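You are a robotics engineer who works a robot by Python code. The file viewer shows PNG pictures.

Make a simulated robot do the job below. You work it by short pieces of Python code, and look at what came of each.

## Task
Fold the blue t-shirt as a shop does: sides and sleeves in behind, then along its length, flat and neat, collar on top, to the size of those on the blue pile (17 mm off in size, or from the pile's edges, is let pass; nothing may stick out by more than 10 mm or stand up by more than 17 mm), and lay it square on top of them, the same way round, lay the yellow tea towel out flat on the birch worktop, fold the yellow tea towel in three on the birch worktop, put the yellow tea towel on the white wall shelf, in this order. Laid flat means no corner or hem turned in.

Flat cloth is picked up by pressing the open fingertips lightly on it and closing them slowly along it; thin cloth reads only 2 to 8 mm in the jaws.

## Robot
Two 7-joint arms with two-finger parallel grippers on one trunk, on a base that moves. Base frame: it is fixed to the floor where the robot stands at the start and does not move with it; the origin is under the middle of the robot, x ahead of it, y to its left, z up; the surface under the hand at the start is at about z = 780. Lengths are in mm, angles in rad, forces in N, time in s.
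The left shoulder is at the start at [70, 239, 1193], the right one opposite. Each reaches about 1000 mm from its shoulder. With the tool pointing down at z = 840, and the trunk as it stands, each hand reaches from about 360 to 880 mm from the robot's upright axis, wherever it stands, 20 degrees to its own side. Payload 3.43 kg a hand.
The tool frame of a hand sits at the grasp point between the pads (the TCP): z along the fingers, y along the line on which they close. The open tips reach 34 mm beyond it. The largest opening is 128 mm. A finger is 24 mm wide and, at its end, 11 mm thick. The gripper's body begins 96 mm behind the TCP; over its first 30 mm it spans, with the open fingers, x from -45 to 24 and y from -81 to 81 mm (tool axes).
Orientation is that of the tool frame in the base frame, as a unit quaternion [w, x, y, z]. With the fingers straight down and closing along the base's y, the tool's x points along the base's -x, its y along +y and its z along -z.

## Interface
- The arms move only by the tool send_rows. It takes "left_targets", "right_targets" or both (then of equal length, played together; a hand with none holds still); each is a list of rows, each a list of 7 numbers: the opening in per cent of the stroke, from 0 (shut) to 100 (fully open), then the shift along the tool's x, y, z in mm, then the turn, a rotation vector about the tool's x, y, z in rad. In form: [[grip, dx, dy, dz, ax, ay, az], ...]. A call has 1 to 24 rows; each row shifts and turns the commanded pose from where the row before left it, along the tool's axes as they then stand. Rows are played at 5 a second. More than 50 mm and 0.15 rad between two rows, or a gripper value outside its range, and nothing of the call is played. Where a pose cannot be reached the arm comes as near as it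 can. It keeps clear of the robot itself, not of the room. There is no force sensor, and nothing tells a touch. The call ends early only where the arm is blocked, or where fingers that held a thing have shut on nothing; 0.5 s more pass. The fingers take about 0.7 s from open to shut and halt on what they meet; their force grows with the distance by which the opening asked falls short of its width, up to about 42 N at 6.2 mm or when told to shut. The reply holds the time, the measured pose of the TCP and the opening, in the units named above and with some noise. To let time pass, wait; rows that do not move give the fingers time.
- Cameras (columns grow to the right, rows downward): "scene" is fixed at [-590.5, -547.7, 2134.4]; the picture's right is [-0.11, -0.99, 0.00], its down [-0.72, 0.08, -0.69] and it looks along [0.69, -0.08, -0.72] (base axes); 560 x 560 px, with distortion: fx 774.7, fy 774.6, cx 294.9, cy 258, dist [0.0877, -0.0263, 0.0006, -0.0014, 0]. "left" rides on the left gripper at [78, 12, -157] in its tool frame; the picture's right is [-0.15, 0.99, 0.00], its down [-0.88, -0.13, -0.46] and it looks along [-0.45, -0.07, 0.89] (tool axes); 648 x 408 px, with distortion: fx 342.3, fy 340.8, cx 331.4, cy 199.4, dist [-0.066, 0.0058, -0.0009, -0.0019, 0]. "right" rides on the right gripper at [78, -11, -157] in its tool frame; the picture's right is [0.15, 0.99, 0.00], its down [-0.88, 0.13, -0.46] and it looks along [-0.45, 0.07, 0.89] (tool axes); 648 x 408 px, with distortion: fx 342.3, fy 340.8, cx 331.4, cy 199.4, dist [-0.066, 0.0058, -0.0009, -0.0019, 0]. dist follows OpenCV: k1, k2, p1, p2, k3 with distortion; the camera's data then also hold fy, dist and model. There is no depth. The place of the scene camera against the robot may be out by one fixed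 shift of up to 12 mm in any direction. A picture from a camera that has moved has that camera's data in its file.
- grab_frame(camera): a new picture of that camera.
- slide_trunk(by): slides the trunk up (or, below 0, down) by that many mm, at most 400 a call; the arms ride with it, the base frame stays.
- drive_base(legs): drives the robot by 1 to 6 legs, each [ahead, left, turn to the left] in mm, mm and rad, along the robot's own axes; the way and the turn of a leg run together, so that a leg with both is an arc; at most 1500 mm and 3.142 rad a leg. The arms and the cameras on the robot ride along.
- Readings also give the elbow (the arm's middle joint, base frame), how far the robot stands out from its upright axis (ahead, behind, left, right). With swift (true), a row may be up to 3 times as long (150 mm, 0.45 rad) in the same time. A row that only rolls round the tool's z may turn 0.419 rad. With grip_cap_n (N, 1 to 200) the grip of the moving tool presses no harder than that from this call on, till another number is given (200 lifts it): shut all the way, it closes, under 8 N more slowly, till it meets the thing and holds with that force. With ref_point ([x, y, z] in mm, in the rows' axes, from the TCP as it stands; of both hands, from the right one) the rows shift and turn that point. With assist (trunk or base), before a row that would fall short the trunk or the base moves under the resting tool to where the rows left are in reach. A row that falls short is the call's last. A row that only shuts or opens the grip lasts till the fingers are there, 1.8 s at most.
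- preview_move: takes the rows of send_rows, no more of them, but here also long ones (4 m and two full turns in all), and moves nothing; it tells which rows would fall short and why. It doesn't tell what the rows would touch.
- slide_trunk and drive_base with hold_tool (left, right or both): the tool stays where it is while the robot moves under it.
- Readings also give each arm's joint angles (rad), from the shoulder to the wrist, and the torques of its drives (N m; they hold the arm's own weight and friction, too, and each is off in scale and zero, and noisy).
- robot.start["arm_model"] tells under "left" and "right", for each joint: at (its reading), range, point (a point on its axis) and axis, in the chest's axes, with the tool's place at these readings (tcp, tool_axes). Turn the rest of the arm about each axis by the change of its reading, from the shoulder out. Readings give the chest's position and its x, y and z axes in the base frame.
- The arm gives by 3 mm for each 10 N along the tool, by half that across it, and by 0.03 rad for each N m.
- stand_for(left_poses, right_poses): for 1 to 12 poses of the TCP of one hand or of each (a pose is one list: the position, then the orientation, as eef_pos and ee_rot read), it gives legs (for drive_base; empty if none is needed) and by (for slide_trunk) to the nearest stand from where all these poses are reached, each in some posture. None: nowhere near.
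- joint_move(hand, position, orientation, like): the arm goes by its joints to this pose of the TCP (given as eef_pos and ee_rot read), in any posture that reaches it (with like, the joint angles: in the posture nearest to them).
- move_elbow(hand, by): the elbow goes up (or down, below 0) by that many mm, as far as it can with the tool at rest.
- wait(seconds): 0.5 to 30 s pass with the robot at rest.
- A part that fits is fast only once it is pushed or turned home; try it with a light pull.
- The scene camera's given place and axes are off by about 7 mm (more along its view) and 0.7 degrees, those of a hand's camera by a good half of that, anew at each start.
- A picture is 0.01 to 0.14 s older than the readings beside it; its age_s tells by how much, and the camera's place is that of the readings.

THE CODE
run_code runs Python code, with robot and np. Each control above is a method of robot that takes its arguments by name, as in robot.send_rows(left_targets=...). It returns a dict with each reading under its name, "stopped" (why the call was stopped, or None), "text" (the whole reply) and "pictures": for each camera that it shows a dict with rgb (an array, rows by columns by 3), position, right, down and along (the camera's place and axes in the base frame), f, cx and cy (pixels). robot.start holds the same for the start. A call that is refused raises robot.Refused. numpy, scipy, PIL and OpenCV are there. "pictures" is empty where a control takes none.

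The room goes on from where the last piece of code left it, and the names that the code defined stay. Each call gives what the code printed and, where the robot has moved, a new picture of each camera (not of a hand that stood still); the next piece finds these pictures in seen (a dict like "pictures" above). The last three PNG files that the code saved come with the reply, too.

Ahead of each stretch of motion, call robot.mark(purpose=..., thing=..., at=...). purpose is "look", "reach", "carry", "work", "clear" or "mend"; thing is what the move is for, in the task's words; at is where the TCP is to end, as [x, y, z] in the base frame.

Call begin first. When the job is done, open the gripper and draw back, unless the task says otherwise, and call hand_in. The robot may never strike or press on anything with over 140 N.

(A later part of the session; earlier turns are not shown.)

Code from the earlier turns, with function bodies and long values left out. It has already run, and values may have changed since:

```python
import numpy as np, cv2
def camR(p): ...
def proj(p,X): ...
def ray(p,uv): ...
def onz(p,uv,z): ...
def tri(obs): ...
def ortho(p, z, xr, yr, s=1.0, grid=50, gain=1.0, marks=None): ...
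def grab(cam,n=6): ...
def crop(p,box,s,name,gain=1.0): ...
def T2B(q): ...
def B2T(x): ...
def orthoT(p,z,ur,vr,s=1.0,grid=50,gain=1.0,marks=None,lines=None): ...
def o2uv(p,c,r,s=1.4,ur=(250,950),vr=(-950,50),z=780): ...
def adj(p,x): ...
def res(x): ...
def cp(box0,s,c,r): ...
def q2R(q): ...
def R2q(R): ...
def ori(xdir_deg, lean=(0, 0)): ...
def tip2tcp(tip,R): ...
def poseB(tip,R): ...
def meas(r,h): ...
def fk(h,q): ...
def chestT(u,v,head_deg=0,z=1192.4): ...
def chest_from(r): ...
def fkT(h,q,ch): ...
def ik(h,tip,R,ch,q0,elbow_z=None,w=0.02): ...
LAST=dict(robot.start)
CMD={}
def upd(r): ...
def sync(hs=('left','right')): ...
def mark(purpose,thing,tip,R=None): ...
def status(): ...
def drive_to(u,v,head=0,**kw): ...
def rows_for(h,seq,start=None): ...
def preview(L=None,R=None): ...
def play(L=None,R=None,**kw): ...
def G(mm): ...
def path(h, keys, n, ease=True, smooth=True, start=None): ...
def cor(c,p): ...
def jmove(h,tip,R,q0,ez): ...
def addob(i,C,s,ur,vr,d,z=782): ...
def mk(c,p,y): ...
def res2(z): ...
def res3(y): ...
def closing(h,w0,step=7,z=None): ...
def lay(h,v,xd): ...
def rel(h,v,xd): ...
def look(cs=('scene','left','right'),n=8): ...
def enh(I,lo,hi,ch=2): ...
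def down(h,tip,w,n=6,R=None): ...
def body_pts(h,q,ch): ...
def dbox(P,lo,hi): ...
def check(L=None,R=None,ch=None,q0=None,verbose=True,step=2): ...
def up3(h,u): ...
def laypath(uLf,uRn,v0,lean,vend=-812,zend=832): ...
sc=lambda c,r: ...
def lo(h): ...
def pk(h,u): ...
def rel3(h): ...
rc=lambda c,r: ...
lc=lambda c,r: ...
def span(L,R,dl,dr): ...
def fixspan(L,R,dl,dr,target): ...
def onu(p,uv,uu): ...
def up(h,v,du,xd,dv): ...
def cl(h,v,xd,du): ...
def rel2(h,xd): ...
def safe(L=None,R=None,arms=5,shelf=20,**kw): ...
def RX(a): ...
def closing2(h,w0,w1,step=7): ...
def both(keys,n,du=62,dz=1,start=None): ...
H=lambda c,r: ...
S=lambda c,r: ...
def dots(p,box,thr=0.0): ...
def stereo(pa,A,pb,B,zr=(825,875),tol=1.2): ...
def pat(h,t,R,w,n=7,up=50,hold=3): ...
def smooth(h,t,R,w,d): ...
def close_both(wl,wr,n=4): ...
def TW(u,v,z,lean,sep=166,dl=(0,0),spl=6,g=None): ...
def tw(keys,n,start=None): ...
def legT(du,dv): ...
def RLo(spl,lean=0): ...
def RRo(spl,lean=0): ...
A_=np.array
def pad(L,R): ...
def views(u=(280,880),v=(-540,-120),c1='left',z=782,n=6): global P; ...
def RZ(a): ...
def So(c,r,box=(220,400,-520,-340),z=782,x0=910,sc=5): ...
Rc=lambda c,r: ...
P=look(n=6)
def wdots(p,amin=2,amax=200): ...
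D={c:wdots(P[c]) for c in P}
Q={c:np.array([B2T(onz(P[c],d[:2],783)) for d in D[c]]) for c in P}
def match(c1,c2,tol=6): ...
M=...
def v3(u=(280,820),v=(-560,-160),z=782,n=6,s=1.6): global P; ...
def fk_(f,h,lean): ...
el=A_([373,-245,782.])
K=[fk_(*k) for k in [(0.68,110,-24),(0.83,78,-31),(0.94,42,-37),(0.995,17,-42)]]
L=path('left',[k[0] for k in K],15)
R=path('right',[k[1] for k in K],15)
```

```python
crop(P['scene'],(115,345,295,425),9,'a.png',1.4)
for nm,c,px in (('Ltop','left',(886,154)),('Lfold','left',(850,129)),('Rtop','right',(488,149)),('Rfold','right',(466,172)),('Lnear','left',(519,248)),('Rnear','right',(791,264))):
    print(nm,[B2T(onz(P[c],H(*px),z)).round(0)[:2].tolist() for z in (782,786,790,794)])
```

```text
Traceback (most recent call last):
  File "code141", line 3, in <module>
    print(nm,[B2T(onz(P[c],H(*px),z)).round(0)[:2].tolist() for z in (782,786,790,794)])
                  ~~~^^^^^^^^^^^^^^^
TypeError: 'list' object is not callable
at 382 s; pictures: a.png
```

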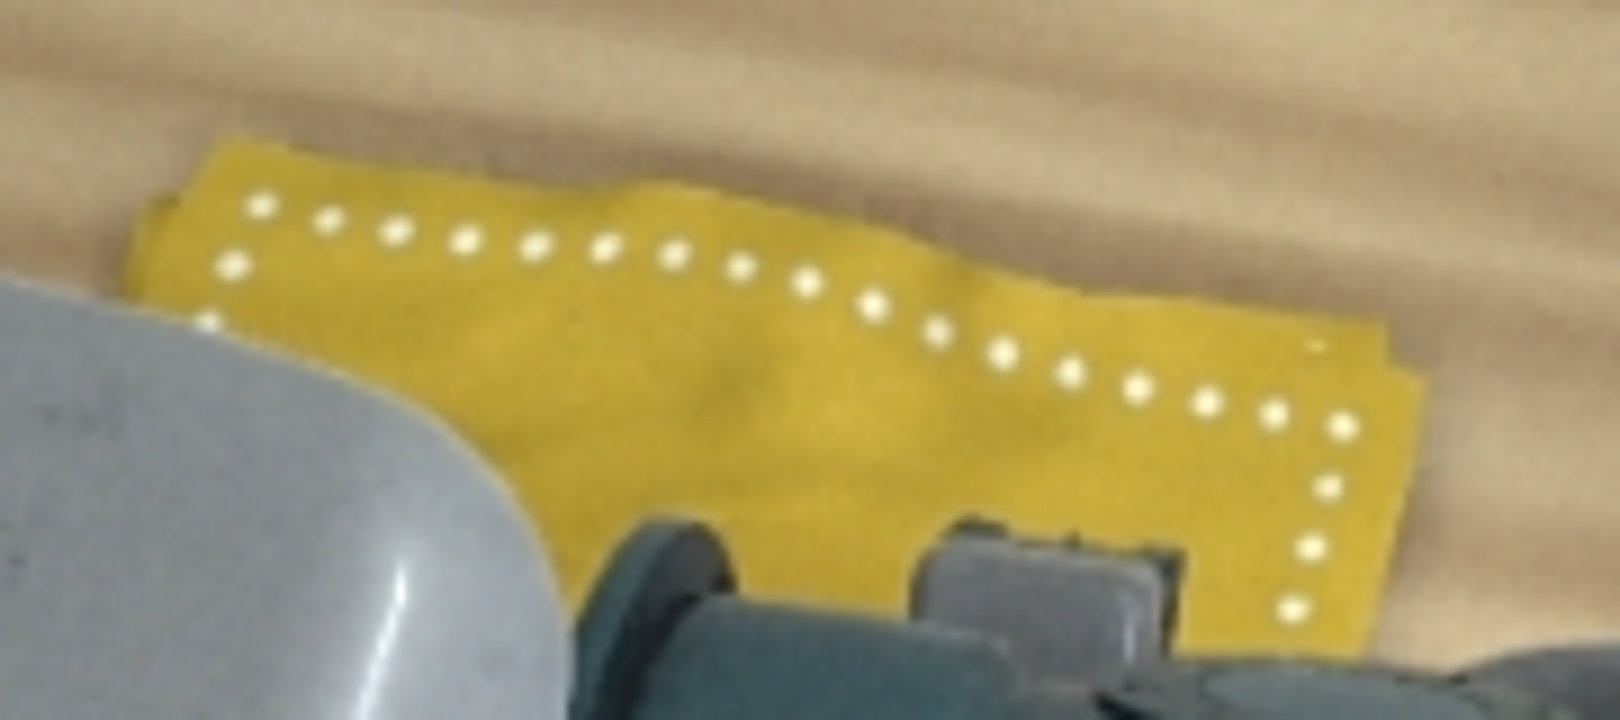

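```python
def HH(c,r): return ((c+.5)/2-.5,(r+.5)/2-.5)
def SS(c,r,box=(115,345),k=9): return (box[0]+(c+.5)/k-.5, box[1]+(r+.5)/k-.5)
for nm,c,px,sp in (('Ltop','left',(886,154),(230,135)),('Lfold','left',(850,129),(152,207)),('Rtop','right',(488,149),(1426,378)),('Rfold','right',(466,172),(1386,322))):
    X,e=tri([(P[c],HH(*px)),(P['scene'],SS(*sp))]); print(nm,B2T(X).round(0),np.round(e,1))
for nm,c,px in (('Lnear','left',(519,248)),('Rnear','right',(791,264))):
    print(nm,[B2T(onz(P[c],HH(*px),z)).round(0)[:2].tolist() for z in (782,786)])
```

```text
Traceback (most recent call last):
  File "code142", line 4, in <module>
    X,e=tri([(P[c],HH(*px)),(P['scene'],SS(*sp))]); print(nm,B2T(X).round(0),np.round(e,1))
        ~~~^^^^^^^^^^^^^^^^^^^^^^^^^^^^^^^^^^^^^^^
TypeError: 'list' object is not callable
at 382 s; pictures: none, as the robot has not moved
```

```python
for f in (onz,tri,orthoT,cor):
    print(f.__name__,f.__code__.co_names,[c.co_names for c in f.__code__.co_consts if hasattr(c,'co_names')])
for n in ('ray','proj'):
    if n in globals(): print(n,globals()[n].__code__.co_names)
print(type(H),type(K),type(D),type(Q),type(M))
print(P['left'].keys())
```

```text
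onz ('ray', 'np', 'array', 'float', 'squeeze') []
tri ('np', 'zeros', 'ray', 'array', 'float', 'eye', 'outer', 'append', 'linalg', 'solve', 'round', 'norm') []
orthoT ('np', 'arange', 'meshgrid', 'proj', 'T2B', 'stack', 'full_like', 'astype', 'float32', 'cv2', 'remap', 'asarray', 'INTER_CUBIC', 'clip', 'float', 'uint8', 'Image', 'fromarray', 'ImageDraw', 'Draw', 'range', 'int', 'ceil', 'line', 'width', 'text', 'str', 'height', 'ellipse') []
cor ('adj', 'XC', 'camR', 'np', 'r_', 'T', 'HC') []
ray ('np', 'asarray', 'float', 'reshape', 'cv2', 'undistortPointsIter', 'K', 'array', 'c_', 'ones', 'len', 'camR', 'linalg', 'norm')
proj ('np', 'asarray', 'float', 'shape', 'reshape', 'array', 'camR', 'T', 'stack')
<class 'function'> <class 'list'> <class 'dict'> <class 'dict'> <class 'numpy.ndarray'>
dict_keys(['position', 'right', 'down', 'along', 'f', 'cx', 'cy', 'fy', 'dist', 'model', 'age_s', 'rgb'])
at 382 s; pictures: none, as the robot has not moved
```

```python
def K(p): return np.array([[p['f'],0,p['cx']],[0,p.get('fy',p['f']),p['cy']],[0,0,1.]])
X=T2B(A_([450,-350,782.])); print(B2T(onz(P['left'],proj(P['left'],X),782)))
for nm,c,px,sp in (('Ltop','left',(886,154),(230,135)),('Lfold','left',(850,129),(152,207)),('Rtop','right',(488,149),(1426,378)),('Rfold','right',(466,172),(1386,322))):
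    X,e=tri([(P[c],HH(*px)),(P['scene'],SS(*sp))]); print(nm,B2T(X).round(0),np.round(e,1))
for nm,c,px in (('Lnear','left',(519,248)),('Rnear','right',(791,264))):
    print(nm,[B2T(onz(P[c],HH(*px),z)).round(0)[:2].tolist() for z in (782,786)])
```

```text
[ 450. -350.  782.]
Ltop [ 510. -221.  793.] [0.8 0.8]
Lfold [ 490. -207.  790.] [0.4 0.4]
Rtop [ 483. -511.  792.] [0.1 0.1]
Rfold [ 496. -500.  792.] [0.6 0.6]
Lnear [[345.0, -209.0], [343.0, -208.0]]
Rnear [[351.0, -499.0], [349.0, -500.0]]
at 382 s; pictures: none, as the robot has not moved
```

```python
RL4=RZ(-1)@ori(90,(-45,0)); RR4=RZ(-1)@ori(270,(-45,0))
a3=A_([362.5,-242,796.]); b3=A_([372,-463.5,796.])
L=path('left',[(a3,RL4,0)],4); R=path('right',[(b3,RR4,0)],4)
safe(L,R); play(L,R); status()
ax=-RL4[:,2]
VL=ori(90,(0,0)); VR=ori(270,(0,0))
L=[(a3+[0,0,2],RL4,G(14)),(a3+[0,0,4],RL4,G(18)),(a3+[0,0,4]+ax*3,RL4,G(20))]
R=[(b3+[0,0,2],RR4,G(14)),(b3+[0,0,4],RR4,G(18)),(b3+[0,0,4]+ax*3,RR4,G(20))]
L+=path('left',[(a3+[0,0,4]+ax*32,RL4,G(22)),(A_([372,-246,862.]),ori(90,(-24,0)),G(36)),(A_([440,-250,880.]),VL,G(52))],14,start=L[-1])
R+=path('right',[(b3+[0,0,4]+ax*32,RR4,G(22)),(A_([376,-464,862.]),ori(270,(-24,0)),G(36)),(A_([440,-464,880.]),VR,G(52))],14,start=R[-1])
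safe(L,R)
mark('clear','yellow tea towel',A_([440,-250,880.]),VL)
play(L,R); status()
v3((280,620),z=788,s=1.6)
```

```text
{'arms': 118, 'shelfL': 368, 'shelfR': 365, 'wall': 527, 'err': 0} {'left': [0.98, 0.42, -2.18, 2.18, -0.08, -1.71, 0.53], 'right': [0.72, 0.58, -1.83, 2.18, -0.2, -1.64, 0.23]}
every row is in reach
left: tip [ 362.6 -241.5  797.2] open 2.6 q [0.981, 0.421, -2.18, 2.19, -0.077, -1.726, 0.524] elbow [ 307.   50. 1098.] err [0.1 0.5 1.2] [0.2 0.1 0.2]
right: tip [ 371.4 -463.8  797.5] open 2.1 q [0.719, 0.583, -1.833, 2.197, -0.208, -1.656, 0.222] elbow [ 227. -789. 1049.] err [-0.6 -0.3  1.5] [ 0.1  0.1 -0. ]
base [ -79.2 -340. ] 0.32 chest z 1336.5 t 383.8
{'arms': 110, 'shelfL': 154, 'shelfR': 153, 'wall': 376, 'err': 0} {'left': [1.29, 0.48, -1.72, 1.86, 1.25, -1.38, -0.14], 'right': [1.05, 0.56, -1.4, 1.9, 1.12, -1.6, -0.28]}
every row is in reach
left: tip [ 439.5 -249.9  881.4] open 51.8 q [1.321, 0.487, -1.754, 1.883, 1.258, -1.358, -0.12] elbow [ 364.   71. 1234.] err [-0.5  0.1  1.4] [-0.   0.2  0.2]
right: tip [ 439.7 -463.6  881.9] open 51.4 q [1.07, 0.567, -1.415, 1.915, 1.136, -1.593, -0.26] elbow [ 321. -782. 1160.] err [-0.3  0.4  1.9] [0.2 0.3 0.2]
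base [ -79.2 -340. ] 0.32 chest z 1337.0 t 387.9
at 388 s; pictures: scene, right, left, a.png, b.png, c.png
```

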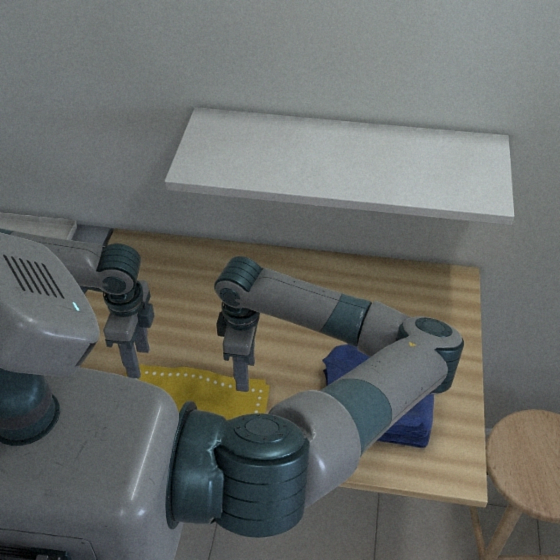

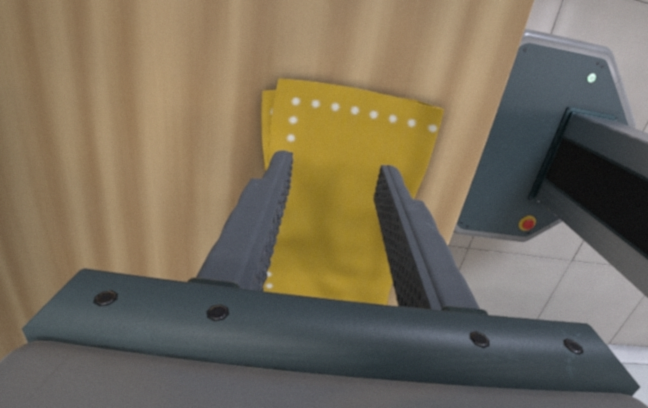

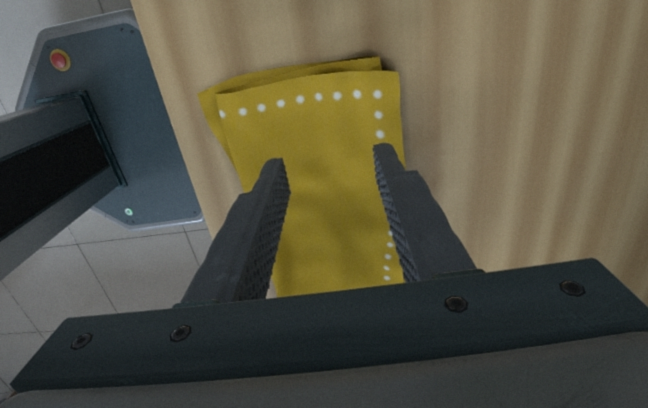

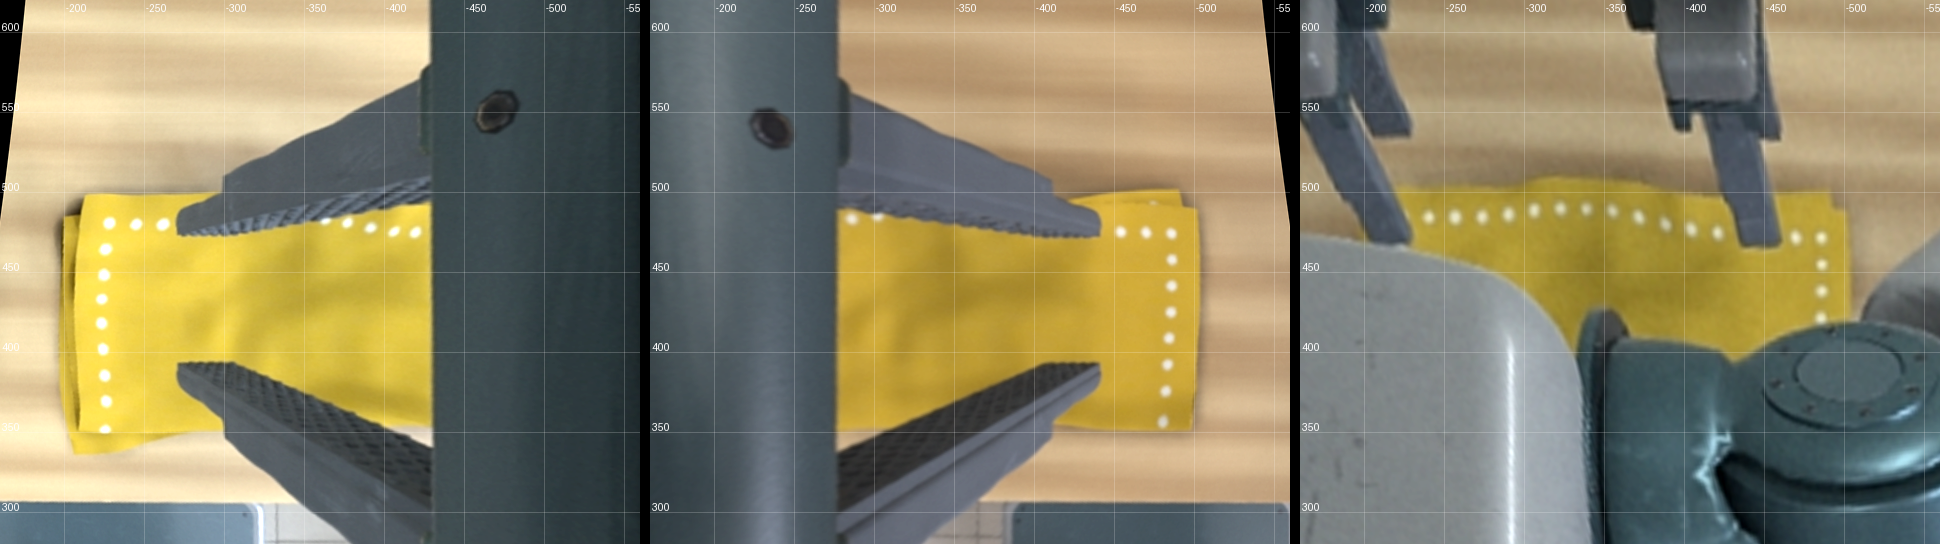

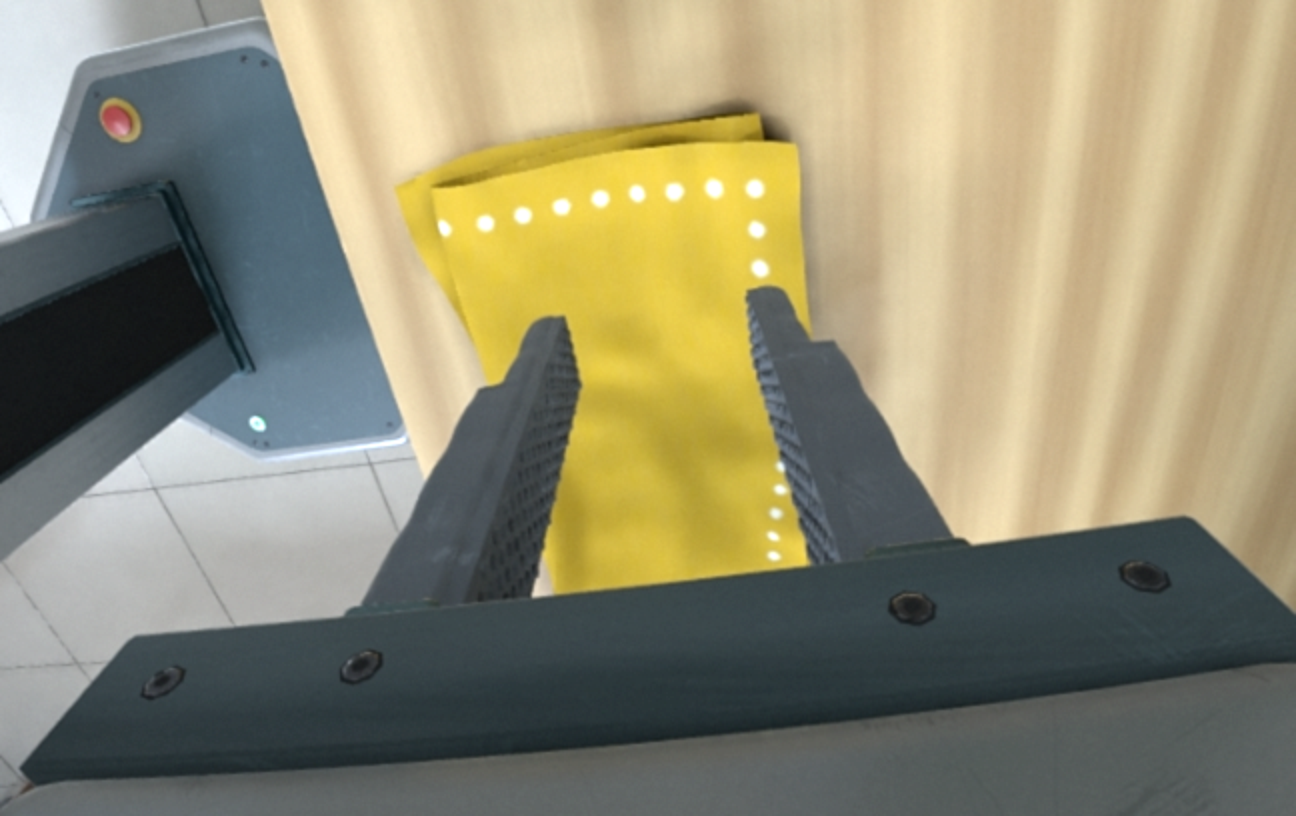

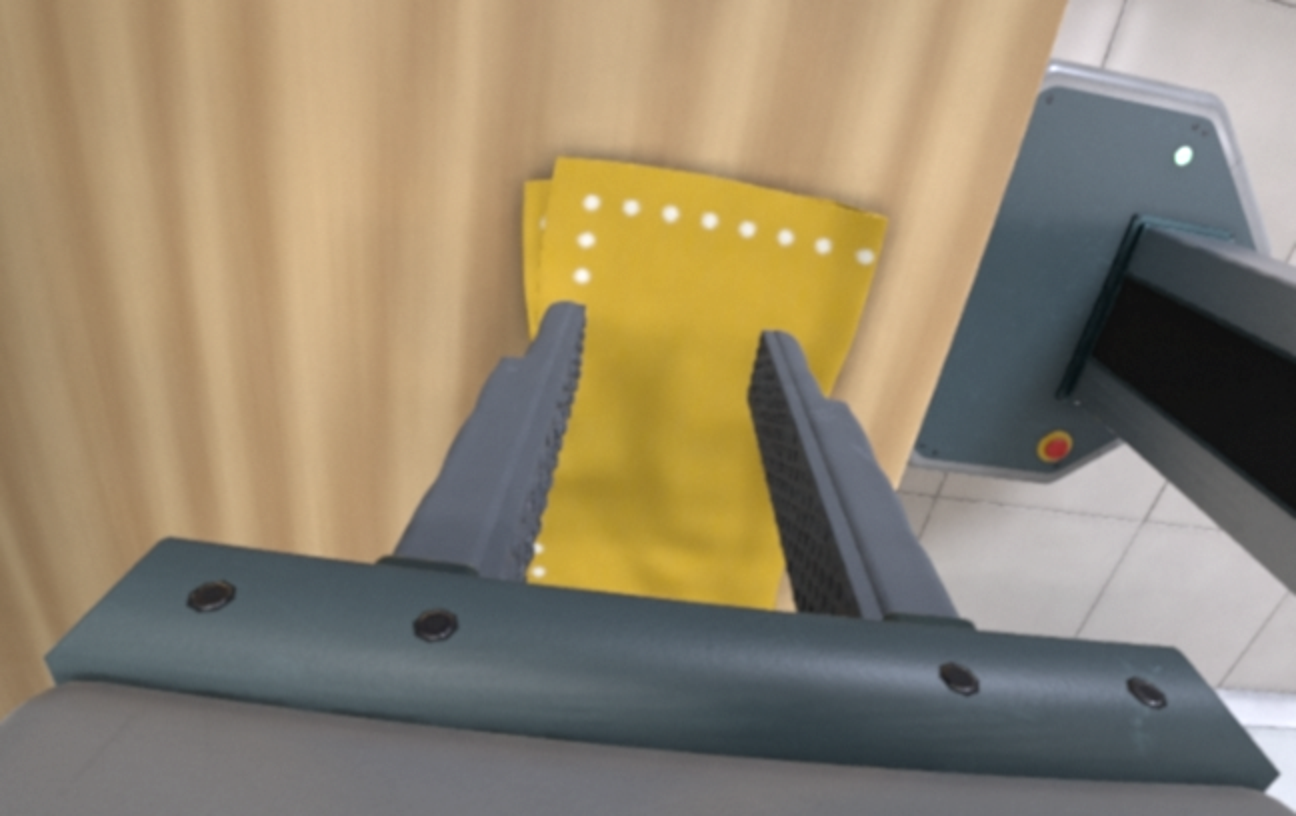

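```python
def tryH(bu,cz,yaw,pitch=-86):
    HL=RZ(-yaw)@ori(90,(pitch,0)); HR=RZ(yaw)@ori(270,(pitch,0))
    du=bu+79
    sL=(A_([345+du,-255,800.]),VL,G(50)); sR=(A_([345+du,-450,800.]),VR,G(50))
    Lx=path('left',[(A_([300+du/2,-250,830.]),RZ(-yaw/2)@ori(90,(-40,0)),G(50)),(A_([250,-250,790.]),HL,G(50)),(A_([294,-255,781.]),HL,G(50))],20,start=sL)
    Rx=path('right',[(A_([300+du/2,-455,830.]),RZ(yaw/2)@ori(270,(-40,0)),G(50)),(A_([250,-455,790.]),HR,G(50)),(A_([294,-450,781.]),HR,G(50))],20,start=sR)
    print(bu,cz,yaw,end=' '); check(Lx,Rx,ch=chestT(bu,-340,0.3,cz),step=1)
for bu in (-79,-180,-260):
    for cz in (1196,1337):
        for yaw in (0,20):
            tryH(bu,cz,yaw)
print([k for k in LAST.keys()])
print(LAST['text'][:1500])
```

```text
-79 1196 0 {'arms': -85, 'shelfL': 213, 'shelfR': 189, 'wall': 435, 'err': 58} {'left': [1.47, -0.4, -2.57, 2.34, 0.86, -2.01, 1.62], 'right': [1.49, -0.4, -2.57, 2.37, 0.95, -2.01, 1.69]}
-79 1196 20 {'arms': 18, 'shelfL': 211, 'shelfR': 195, 'wall': 440, 'err': 79} {'left': [0.83, 0.44, -2.51, 2.23, -1.17, -1.97, 0.3], 'right': [0.81, 0.55, -2.49, 2.24, -1.23, -1.91, 0.31]}
-79 1337 0 {'arms': 91, 'shelfL': 281, 'shelfR': 281, 'wall': 480, 'err': 0} {'left': [0.43, 0.35, -2.11, 1.69, -1.11, -1.94, 0.44], 'right': [0.43, 0.41, -2.12, 1.72, -1.13, -1.94, 0.47]}
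-79 1337 20 {'arms': 94, 'shelfL': 281, 'shelfR': 281, 'wall': 480, 'err': 0} {'left': [0.69, 0.35, -2.53, 1.75, -1.08, -1.9, 0.63], 'right': [0.46, 0.6, -2.13, 1.76, -1.35, -1.57, 0.54]}
-180 1196 0 {'arms': 50, 'shelfL': 307, 'shelfR': 286, 'wall': 532, 'err': 36} {'left': [0.69, 0.44, -2.01, 2.09, -0.98, -1.92, 0.18], 'right': [0.67, 0.52, -2.0, 2.12, -1.01, -1.89, 0.2]}
-180 1196 20 {'arms': 89, 'shelfL': 368, 'shelfR': 368, 'wall': 572, 'err': 43} {'left': [1.04, 0.44, -2.49, 2.14, -0.95, -1.84, 0.5], 'right': [-0.51, 0.07, -0.16, 2.16, 0.85, -0.22, -2.44]}
-180 1337 0 {'arms': 91, 'shelfL': 368, 'shelfR': 368, 'wall': 577, 'err': 0} {'left': [0.68, 0.28, -2.24, 1.63, -0.83, -1.92, 0.61], 'right': [0.55, 0.42, -2.04, 1.66, -1.01, -1.78, 0.53]}
-180 1337 20 {'arms': 94, 'shelfL': 368, 'shelfR': 368, 'wall': 578, 'err': 0} {'left': [0.77, 0.42, -2.37, 1.68, -1.05, -1.65, 0.69], 'right': [0.53, 0.62, -1.97, 1.69, -1.29, -1.36, 0.6]}
-260 1196 0 {'arms': 91, 'shelfL': 399, 'shelfR': 440, 'wall': 611, 'err': 10} {'left': [0.92, 0.39, -2.11, 1.98, -0.74, -1.89, 0.38], 'right': [0.81, 0.51, -1.98, 2.01, -0.84, -1.78, 0.31]}
-260 1196 20 {'arms': 94, 'shelfL': 440, 'shelfR': 440, 'wall': 610, 'err': 16} {'left': [1.01, 0.58, -2.22, 2.03, -0.92, -1.5, 0.48], 'right': [-0.29, 0.15, -0.24, 2.04, 0.33, -0.23, -1.82]}
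-260 1337 0 {'arms': 91, 'shelfL': 440, 'shelfR': 440, 'wall': 611, 'err': 0} {'left': [0.82, 0.24, -2.29, 1.53, -0.66, -1.82, 0.73], 'right': [0.61, 0.41, -1.94, 1.56, -0.95, -1.61, 0.56]}
-260 1337 20 {'arms': 94, 'shelfL': 440, 'shelfR': 440, 'wall': 610, 'err': 0} {'left': [0.81, 0.44, -2.25, 1.57, -1.03, -1.45, 0.75], 'right': [0.58, 0.6, -1.85, 1.58, -1.25, -1.19, 0.66]}
['stopped', 'text', 'clock', 'left_eef_pos', 'left_ee_rot', 'left_opening', 'left_joint angles', 'left_joint torques', 'left_elbow', 'right_eef_pos', 'right_ee_rot', 'right_opening', 'right_joint angles', 'right_joint torques', 'right_elbow', 'trunk travel left (down, up)', 'robot x, y, heading', 'stands out', 'chest position', 'chest axes', 'pictures', 'arm_model', "left joints allow a turn about the tool's z of", "right joints allow a turn about the tool's z of", 'stopped in row 6 (left hand)']
clock: 0.0
left_eef_pos: [515.0, -88.1, 1436.8]
left_ee_rot: [-0.002, 0.0, 1.0, 0.002]
left_opening: 128.0
left_joint angles: [2.574, -0.148, -2.03, 0.808, 2.674, -1.901, 0.902]
left_joint torques: [17.78, 10.76, 3.38, -7.71, 0.16, 0.2, 0.21]
left_elbow: [307.0, 147.0, 1539.0]
right_eef_pos: [345.0, -531.6, 1369.9]
right_ee_rot: [0.0, -0.001, 1.0, 0.0]
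right_opening: 128.0
right_joint angles: [2.513, -0.171, 1.503, 1.639, 0.623, 1.691, 1.574]
right_joint torques: [16.53, -5.56, -7.1, -6.84, -0.05, -0.08, 0.07]
right_elbow: [319.0, -199.0, 1540.0]
trunk travel left (down, up): [-673.0, 267.0]
robot x, y, heading: [1.5, 1.4, -0.003]
stands out: [570.0, 300.0, 310.0, 610.0]
chest position: [3.8, -1.5, 1192.4]
chest axes: [[1.0, 0.0001, -0.0032], [-0.0001, 1.0, 0.0012], [0.0032, -0.0012, 1.0]]
at 388 s; pictures: none, as the robot has not moved
```

```python
def seqH(yaw,pitch,vl=-252,vr=-452):
    HL=RZ(-yaw)@ori(90,(pitch,0)); HR=RZ(yaw)@ori(270,(pitch,0))
    Lx=path('left',[(A_([417,vl,783.]),VL,G(52))],2)+path('left',[(A_([342,vl,783.]),VL,G(52))],2,start=(A_([417,vl,783.]),VL,G(52)))
    Rx=path('right',[(A_([417,vr,783.]),VR,G(52))],2)+path('right',[(A_([342,vr,783.]),VR,G(52))],2,start=(A_([417,vr,783.]),VR,G(52)))
    Lx+=path('left',[(A_([335,vl,812.]),ori(90,(-12,0)),G(52)),(A_([285,vl+8,830.]),RZ(-yaw*.6)@ori(90,(-52,0)),G(52)),(A_([252,vl+14,800.]),HL,G(52)),(A_([256,vl+13,776.]),HL,G(52)),(A_([294,vl,776.]),HL,G(52))],18,start=Lx[-1])
    Rx+=path('right',[(A_([335,vr,812.]),ori(270,(-12,0)),G(52)),(A_([285,vr-8,830.]),RZ(yaw*.6)@ori(270,(-52,0)),G(52)),(A_([252,vr-14,800.]),HR,G(52)),(A_([256,vr-13,776.]),HR,G(52)),(A_([294,vr,776.]),HR,G(52))],18,start=Rx[-1])
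    return Lx,Rx
for yaw,pitch in ((0,-86),(15,-86),(25,-86),(15,-78)):
    Lx,Rx=seqH(yaw,pitch); print(yaw,pitch); check(Lx,Rx,step=1); print(preview(Lx,Rx))
```

```text
0 -86
{'arms': 96, 'shelfL': 186, 'shelfR': 185, 'wall': 387, 'err': 0} {'left': [0.43, 0.36, -2.11, 1.68, -1.12, -1.93, 0.46], 'right': [0.43, 0.4, -2.12, 1.7, -1.13, -1.93, 0.49]}
every row is in reach
15 -86
{'arms': 96, 'shelfL': 186, 'shelfR': 185, 'wall': 387, 'err': 0} {'left': [0.64, 0.35, -2.45, 1.73, -1.07, -1.92, 0.6], 'right': [0.47, 0.54, -2.16, 1.74, -1.28, -1.69, 0.53]}
every row is in reach
25 -86
{'arms': 96, 'shelfL': 186, 'shelfR': 185, 'wall': 387, 'err': 0} {'left': [0.7, 0.41, -2.52, 1.74, -1.17, -1.8, 0.65], 'right': [0.49, 0.63, -2.14, 1.74, -1.41, -1.49, 0.59]}
every row is in reach
15 -78
{'arms': 96, 'shelfL': 186, 'shelfR': 185, 'wall': 387, 'err': 0} {'left': [0.71, 0.35, -2.49, 1.86, -0.93, -1.91, 0.59], 'right': [0.51, 0.58, -2.15, 1.87, -1.16, -1.62, 0.45]}
every row is in reach
at 388 s; pictures: scene
```

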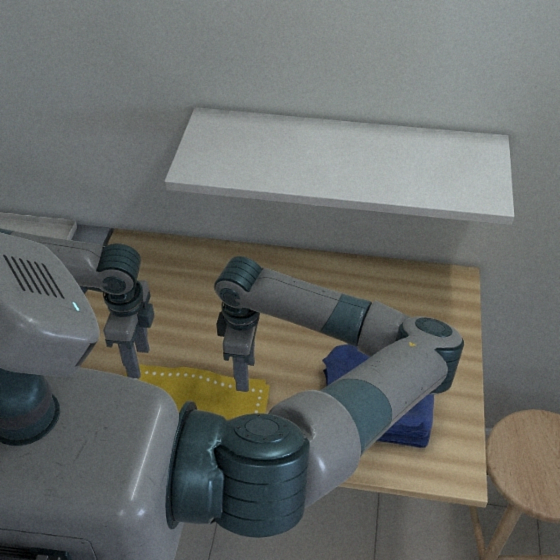

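```python
for a,b in (((168,184),(1062,395)),((250,368),(1133,216))):
    X,e=tri([(P['left'],HH(*a)),(P['right'],HH(*b))]); print(B2T(X).round(0),np.round(e,1))
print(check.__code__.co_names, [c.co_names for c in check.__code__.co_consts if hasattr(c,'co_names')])
am=robot.start['arm_model']['left']; print(np.round(am['point'],0), np.round(am['tcp'],0))
```

```text
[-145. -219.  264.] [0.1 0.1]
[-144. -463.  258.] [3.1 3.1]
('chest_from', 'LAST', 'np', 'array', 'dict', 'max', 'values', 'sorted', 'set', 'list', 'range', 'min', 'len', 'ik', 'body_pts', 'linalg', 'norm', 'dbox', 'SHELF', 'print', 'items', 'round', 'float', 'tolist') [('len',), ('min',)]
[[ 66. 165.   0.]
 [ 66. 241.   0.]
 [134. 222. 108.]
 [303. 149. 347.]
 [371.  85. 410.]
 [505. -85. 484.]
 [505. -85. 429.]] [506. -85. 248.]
at 388 s; pictures: none, as the robot has not moved
```

```python
CMD['left']=(CMD['left'][0]+[0,0,1.4],CMD['left'][1]); CMD['right']=(CMD['right'][0]+[0,0,1.7],CMD['right'][1])
upd(robot.wait(seconds=1.0))
a0=A_([417,-252,781.6]); b0=A_([419,-455,781.6])
L=path('left',[(a0+[0,0,30],VL,G(52)),(a0+[0,0,10],VL,G(52))],6)+[(a0+[0,0,4],VL,G(52)),(a0,VL,G(52)),(a0+[0,0,.05],VL,G(52))]
R=path('right',[(b0+[0,0,30],VR,G(52)),(b0+[0,0,10],VR,G(52))],6)+[(b0+[0,0,4],VR,G(52)),(b0,VR,G(52)),(b0+[0,0,.05],VR,G(52))]
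a1=a0+[-75,0,0]; b1=b0+[-78,0,0]
L+=path('left',[(a1,VL,G(52))],11,start=L[-1]); R+=path('right',[(b1,VR,G(52))],11,start=R[-1])
safe(L,R)
mark('work','yellow tea towel',a1,VL)
play(L,R); status()
v3((220,560),z=786,s=1.6)
```

```text
{'arms': 99, 'shelfL': 162, 'shelfR': 160, 'wall': 380, 'err': 0} {'left': [1.12, 0.48, -1.87, 1.98, 0.98, -1.31, 0.07], 'right': [0.86, 0.57, -1.54, 2.01, 0.88, -1.51, -0.12]}
every row is in reach
left: tip [ 343.2 -251.3  783. ] open 51.8 q [1.126, 0.482, -1.864, 1.993, 0.981, -1.316, 0.08] elbow [ 336.   70. 1158.] err [1.2 0.7 1.4] [ 0.2 -0.1  0.2]
right: tip [ 342.4 -454.3  783.2] open 51.4 q [0.873, 0.574, -1.539, 2.023, 0.887, -1.511, -0.112] elbow [ 276. -786. 1095.] err [1.4 0.7 1.6] [ 0.2 -0.1  0.1]
base [ -79.2 -340. ] 0.32 chest z 1336.1 t 393.2
at 393 s; pictures: scene, right, left, a.png, b.png, c.png
```

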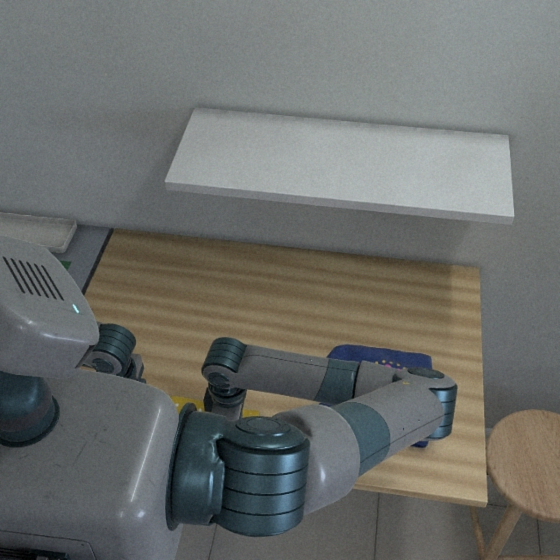

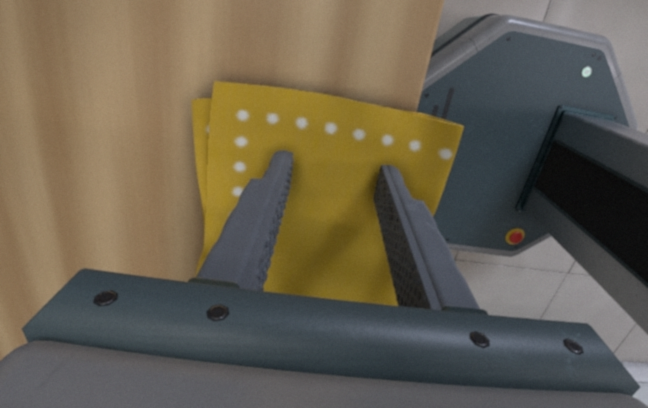

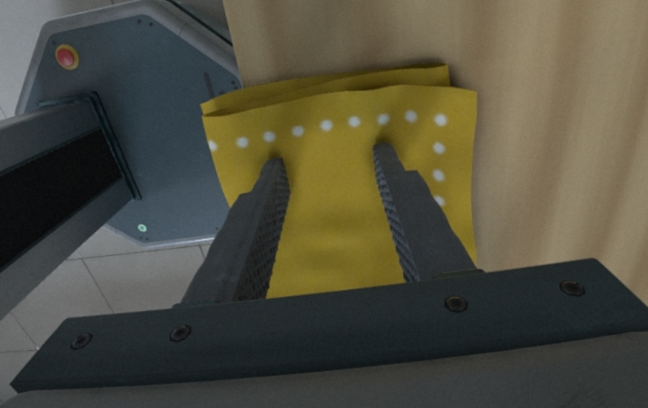

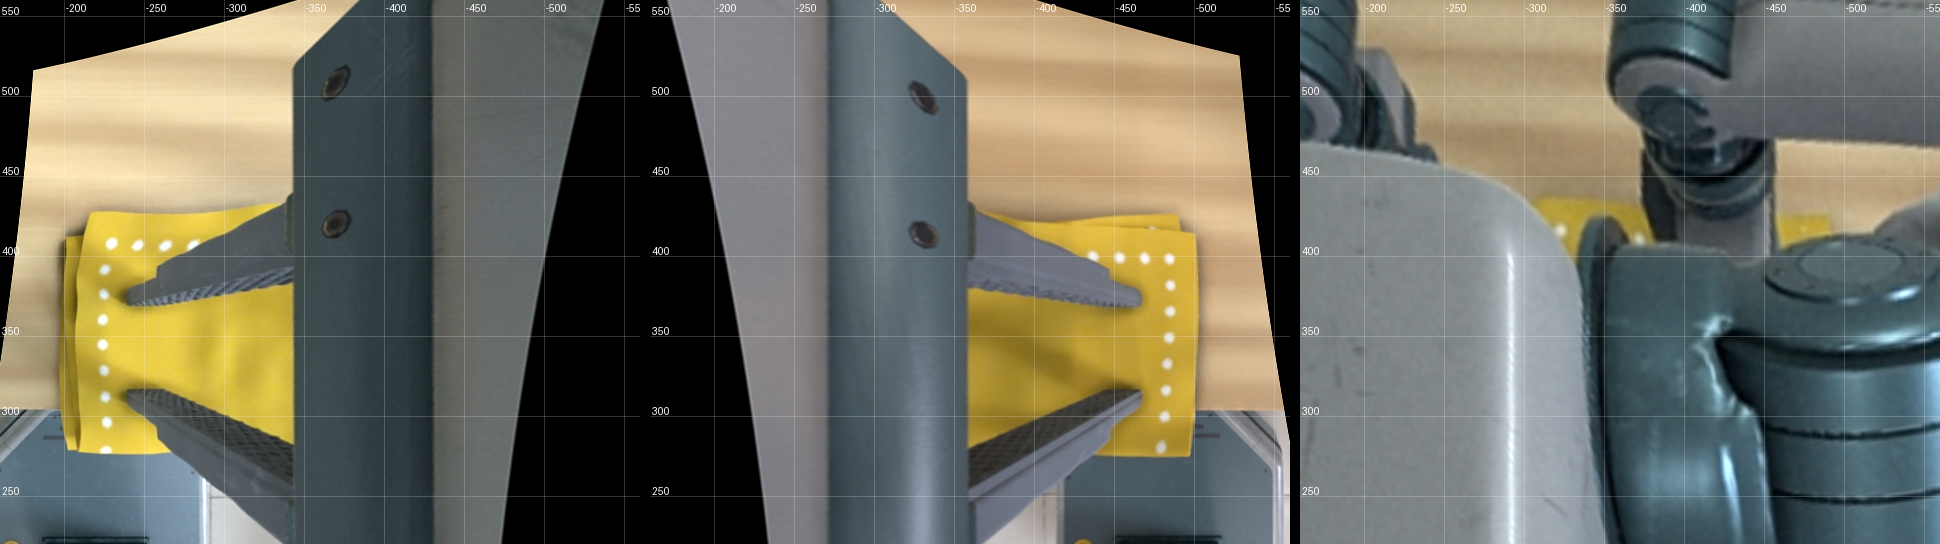

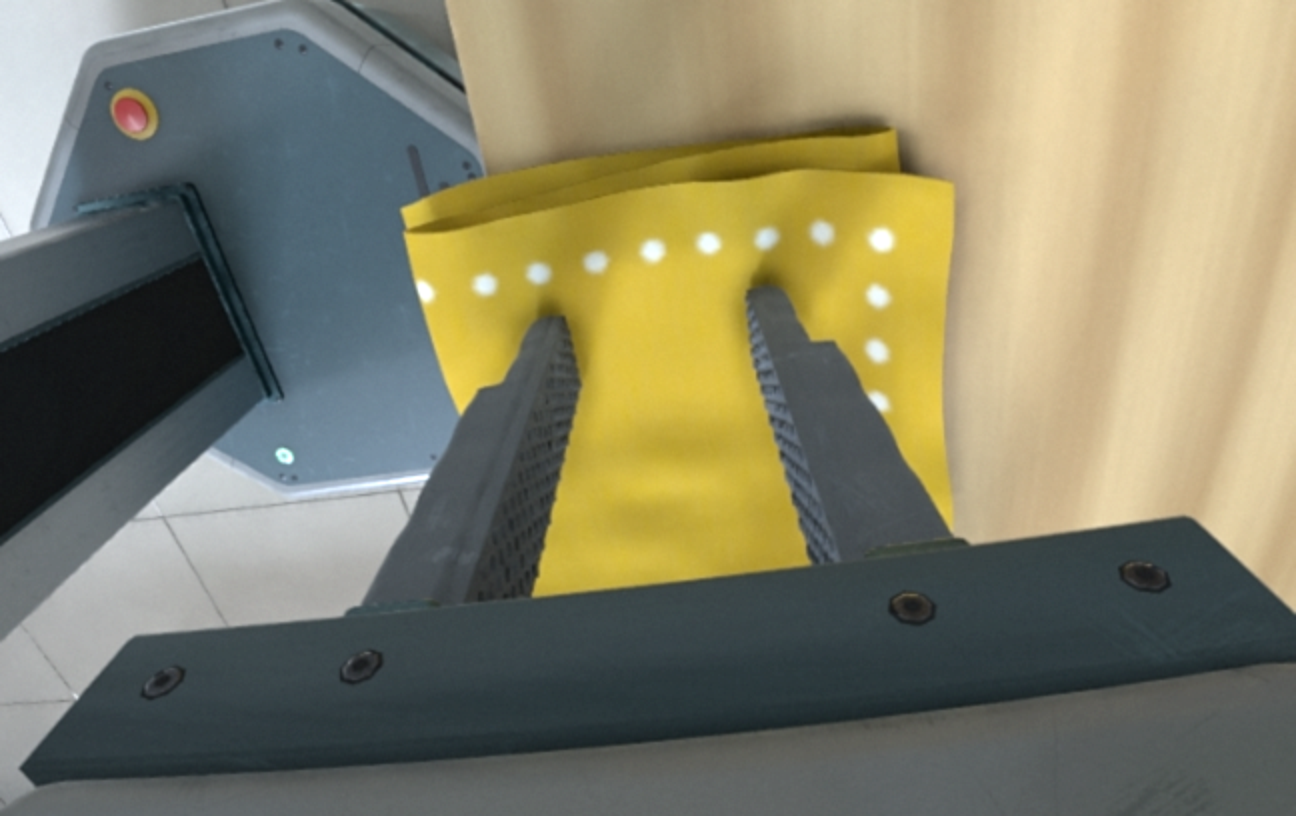

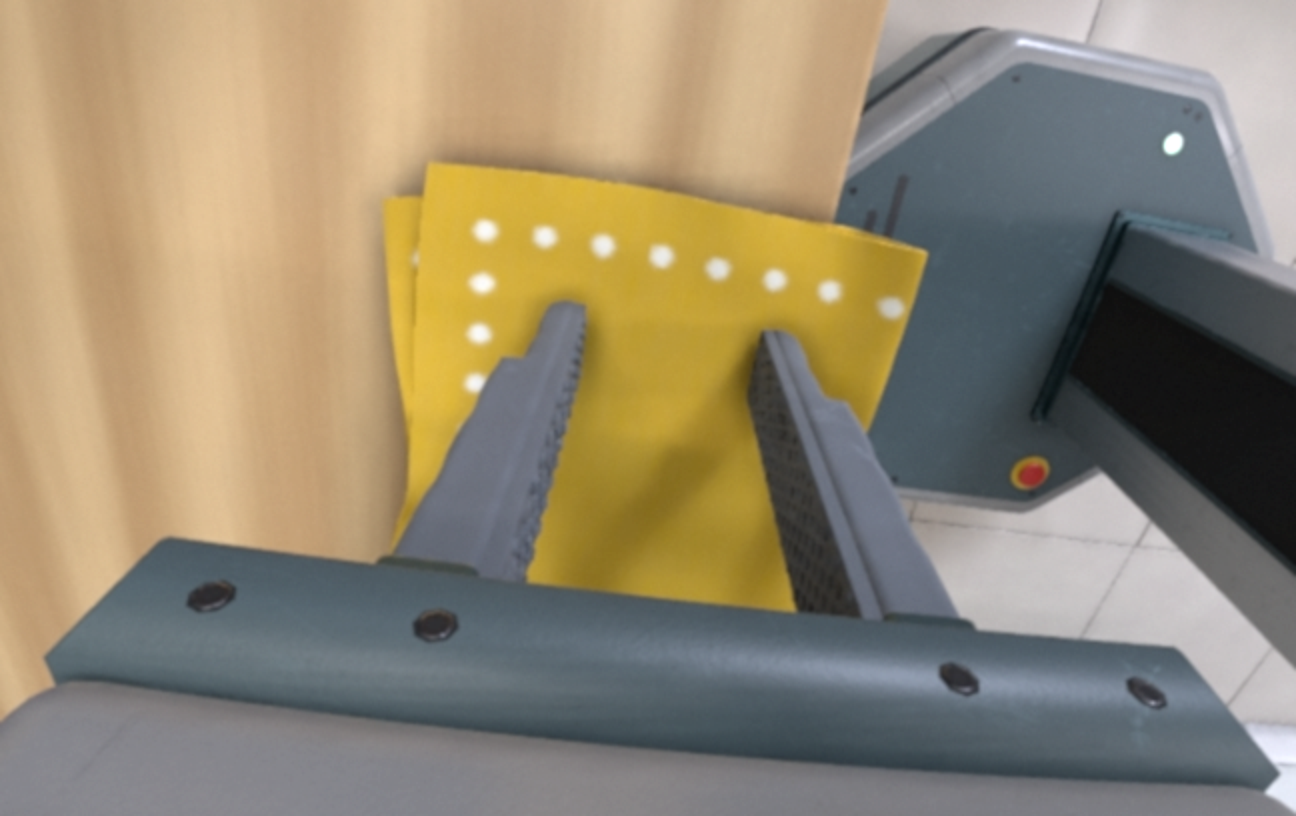

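```python
HL=RZ(-5)@ori(90,(-85,0)); HR=RZ(5)@ori(270,(-85,0))
vl,vr=-258,-452
L=path('left',[(a1+[-1,0,16],ori(90,(-3,0)),G(52)),(A_([318,vl+4,826.]),ori(90,(-26,0)),G(54)),(A_([276,vl+3,826.]),RZ(-3)@ori(90,(-56,0)),G(58)),(A_([252,vl+3,800.]),RZ(-5)@ori(90,(-78,0)),G(62)),(A_([254,vl+3,776.]),HL,G(64))],19)
R=path('right',[(b1+[-1,0,16],ori(270,(-3,0)),G(52)),(A_([318,vr-3,826.]),ori(270,(-26,0)),G(54)),(A_([276,vr-3,826.]),RZ(3)@ori(270,(-56,0)),G(58)),(A_([252,vr-3,800.]),RZ(5)@ori(270,(-78,0)),G(62)),(A_([254,vr-3,776.]),HR,G(64))],19)
safe(L,R)
mark('reach','yellow tea towel',A_([293,vl,781.]),HL)
play(L,R); status()
P=look(('left','right'),n=6)
crop(P['left'],(124,0,524,300),3,'b.png',1.6); crop(P['right'],(124,0,524,300),3,'c.png',1.4)
```

```text
{'arms': 97, 'shelfL': 287, 'shelfR': 287, 'wall': 480, 'err': 0} {'left': [0.47, 0.34, -2.28, 1.72, -1.11, -2.01, 0.48], 'right': [0.43, 0.42, -2.23, 1.74, -1.17, -1.95, 0.49]}
every row is in reach
left: tip [ 253.4 -254.9  776.1] open 63.8 q [0.314, 0.433, -2.037, 1.726, -1.278, -1.812, 0.396] elbow [ 94.  52. 950.] err [-0.6  0.1  0.1] [ 0.2  0.  -0.1]
right: tip [ 253.8 -454.4  776.1] open 63.4 q [0.232, 0.52, -1.913, 1.749, -1.36, -1.712, 0.407] elbow [  65. -767.  957.] err [-0.2  0.6  0.1] [ 0.3  0.2 -0.1]
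base [ -79.2 -340. ] 0.32 chest z 1335.7 t 397.7
at 398 s; pictures: scene, right, left, b.png, c.png
```

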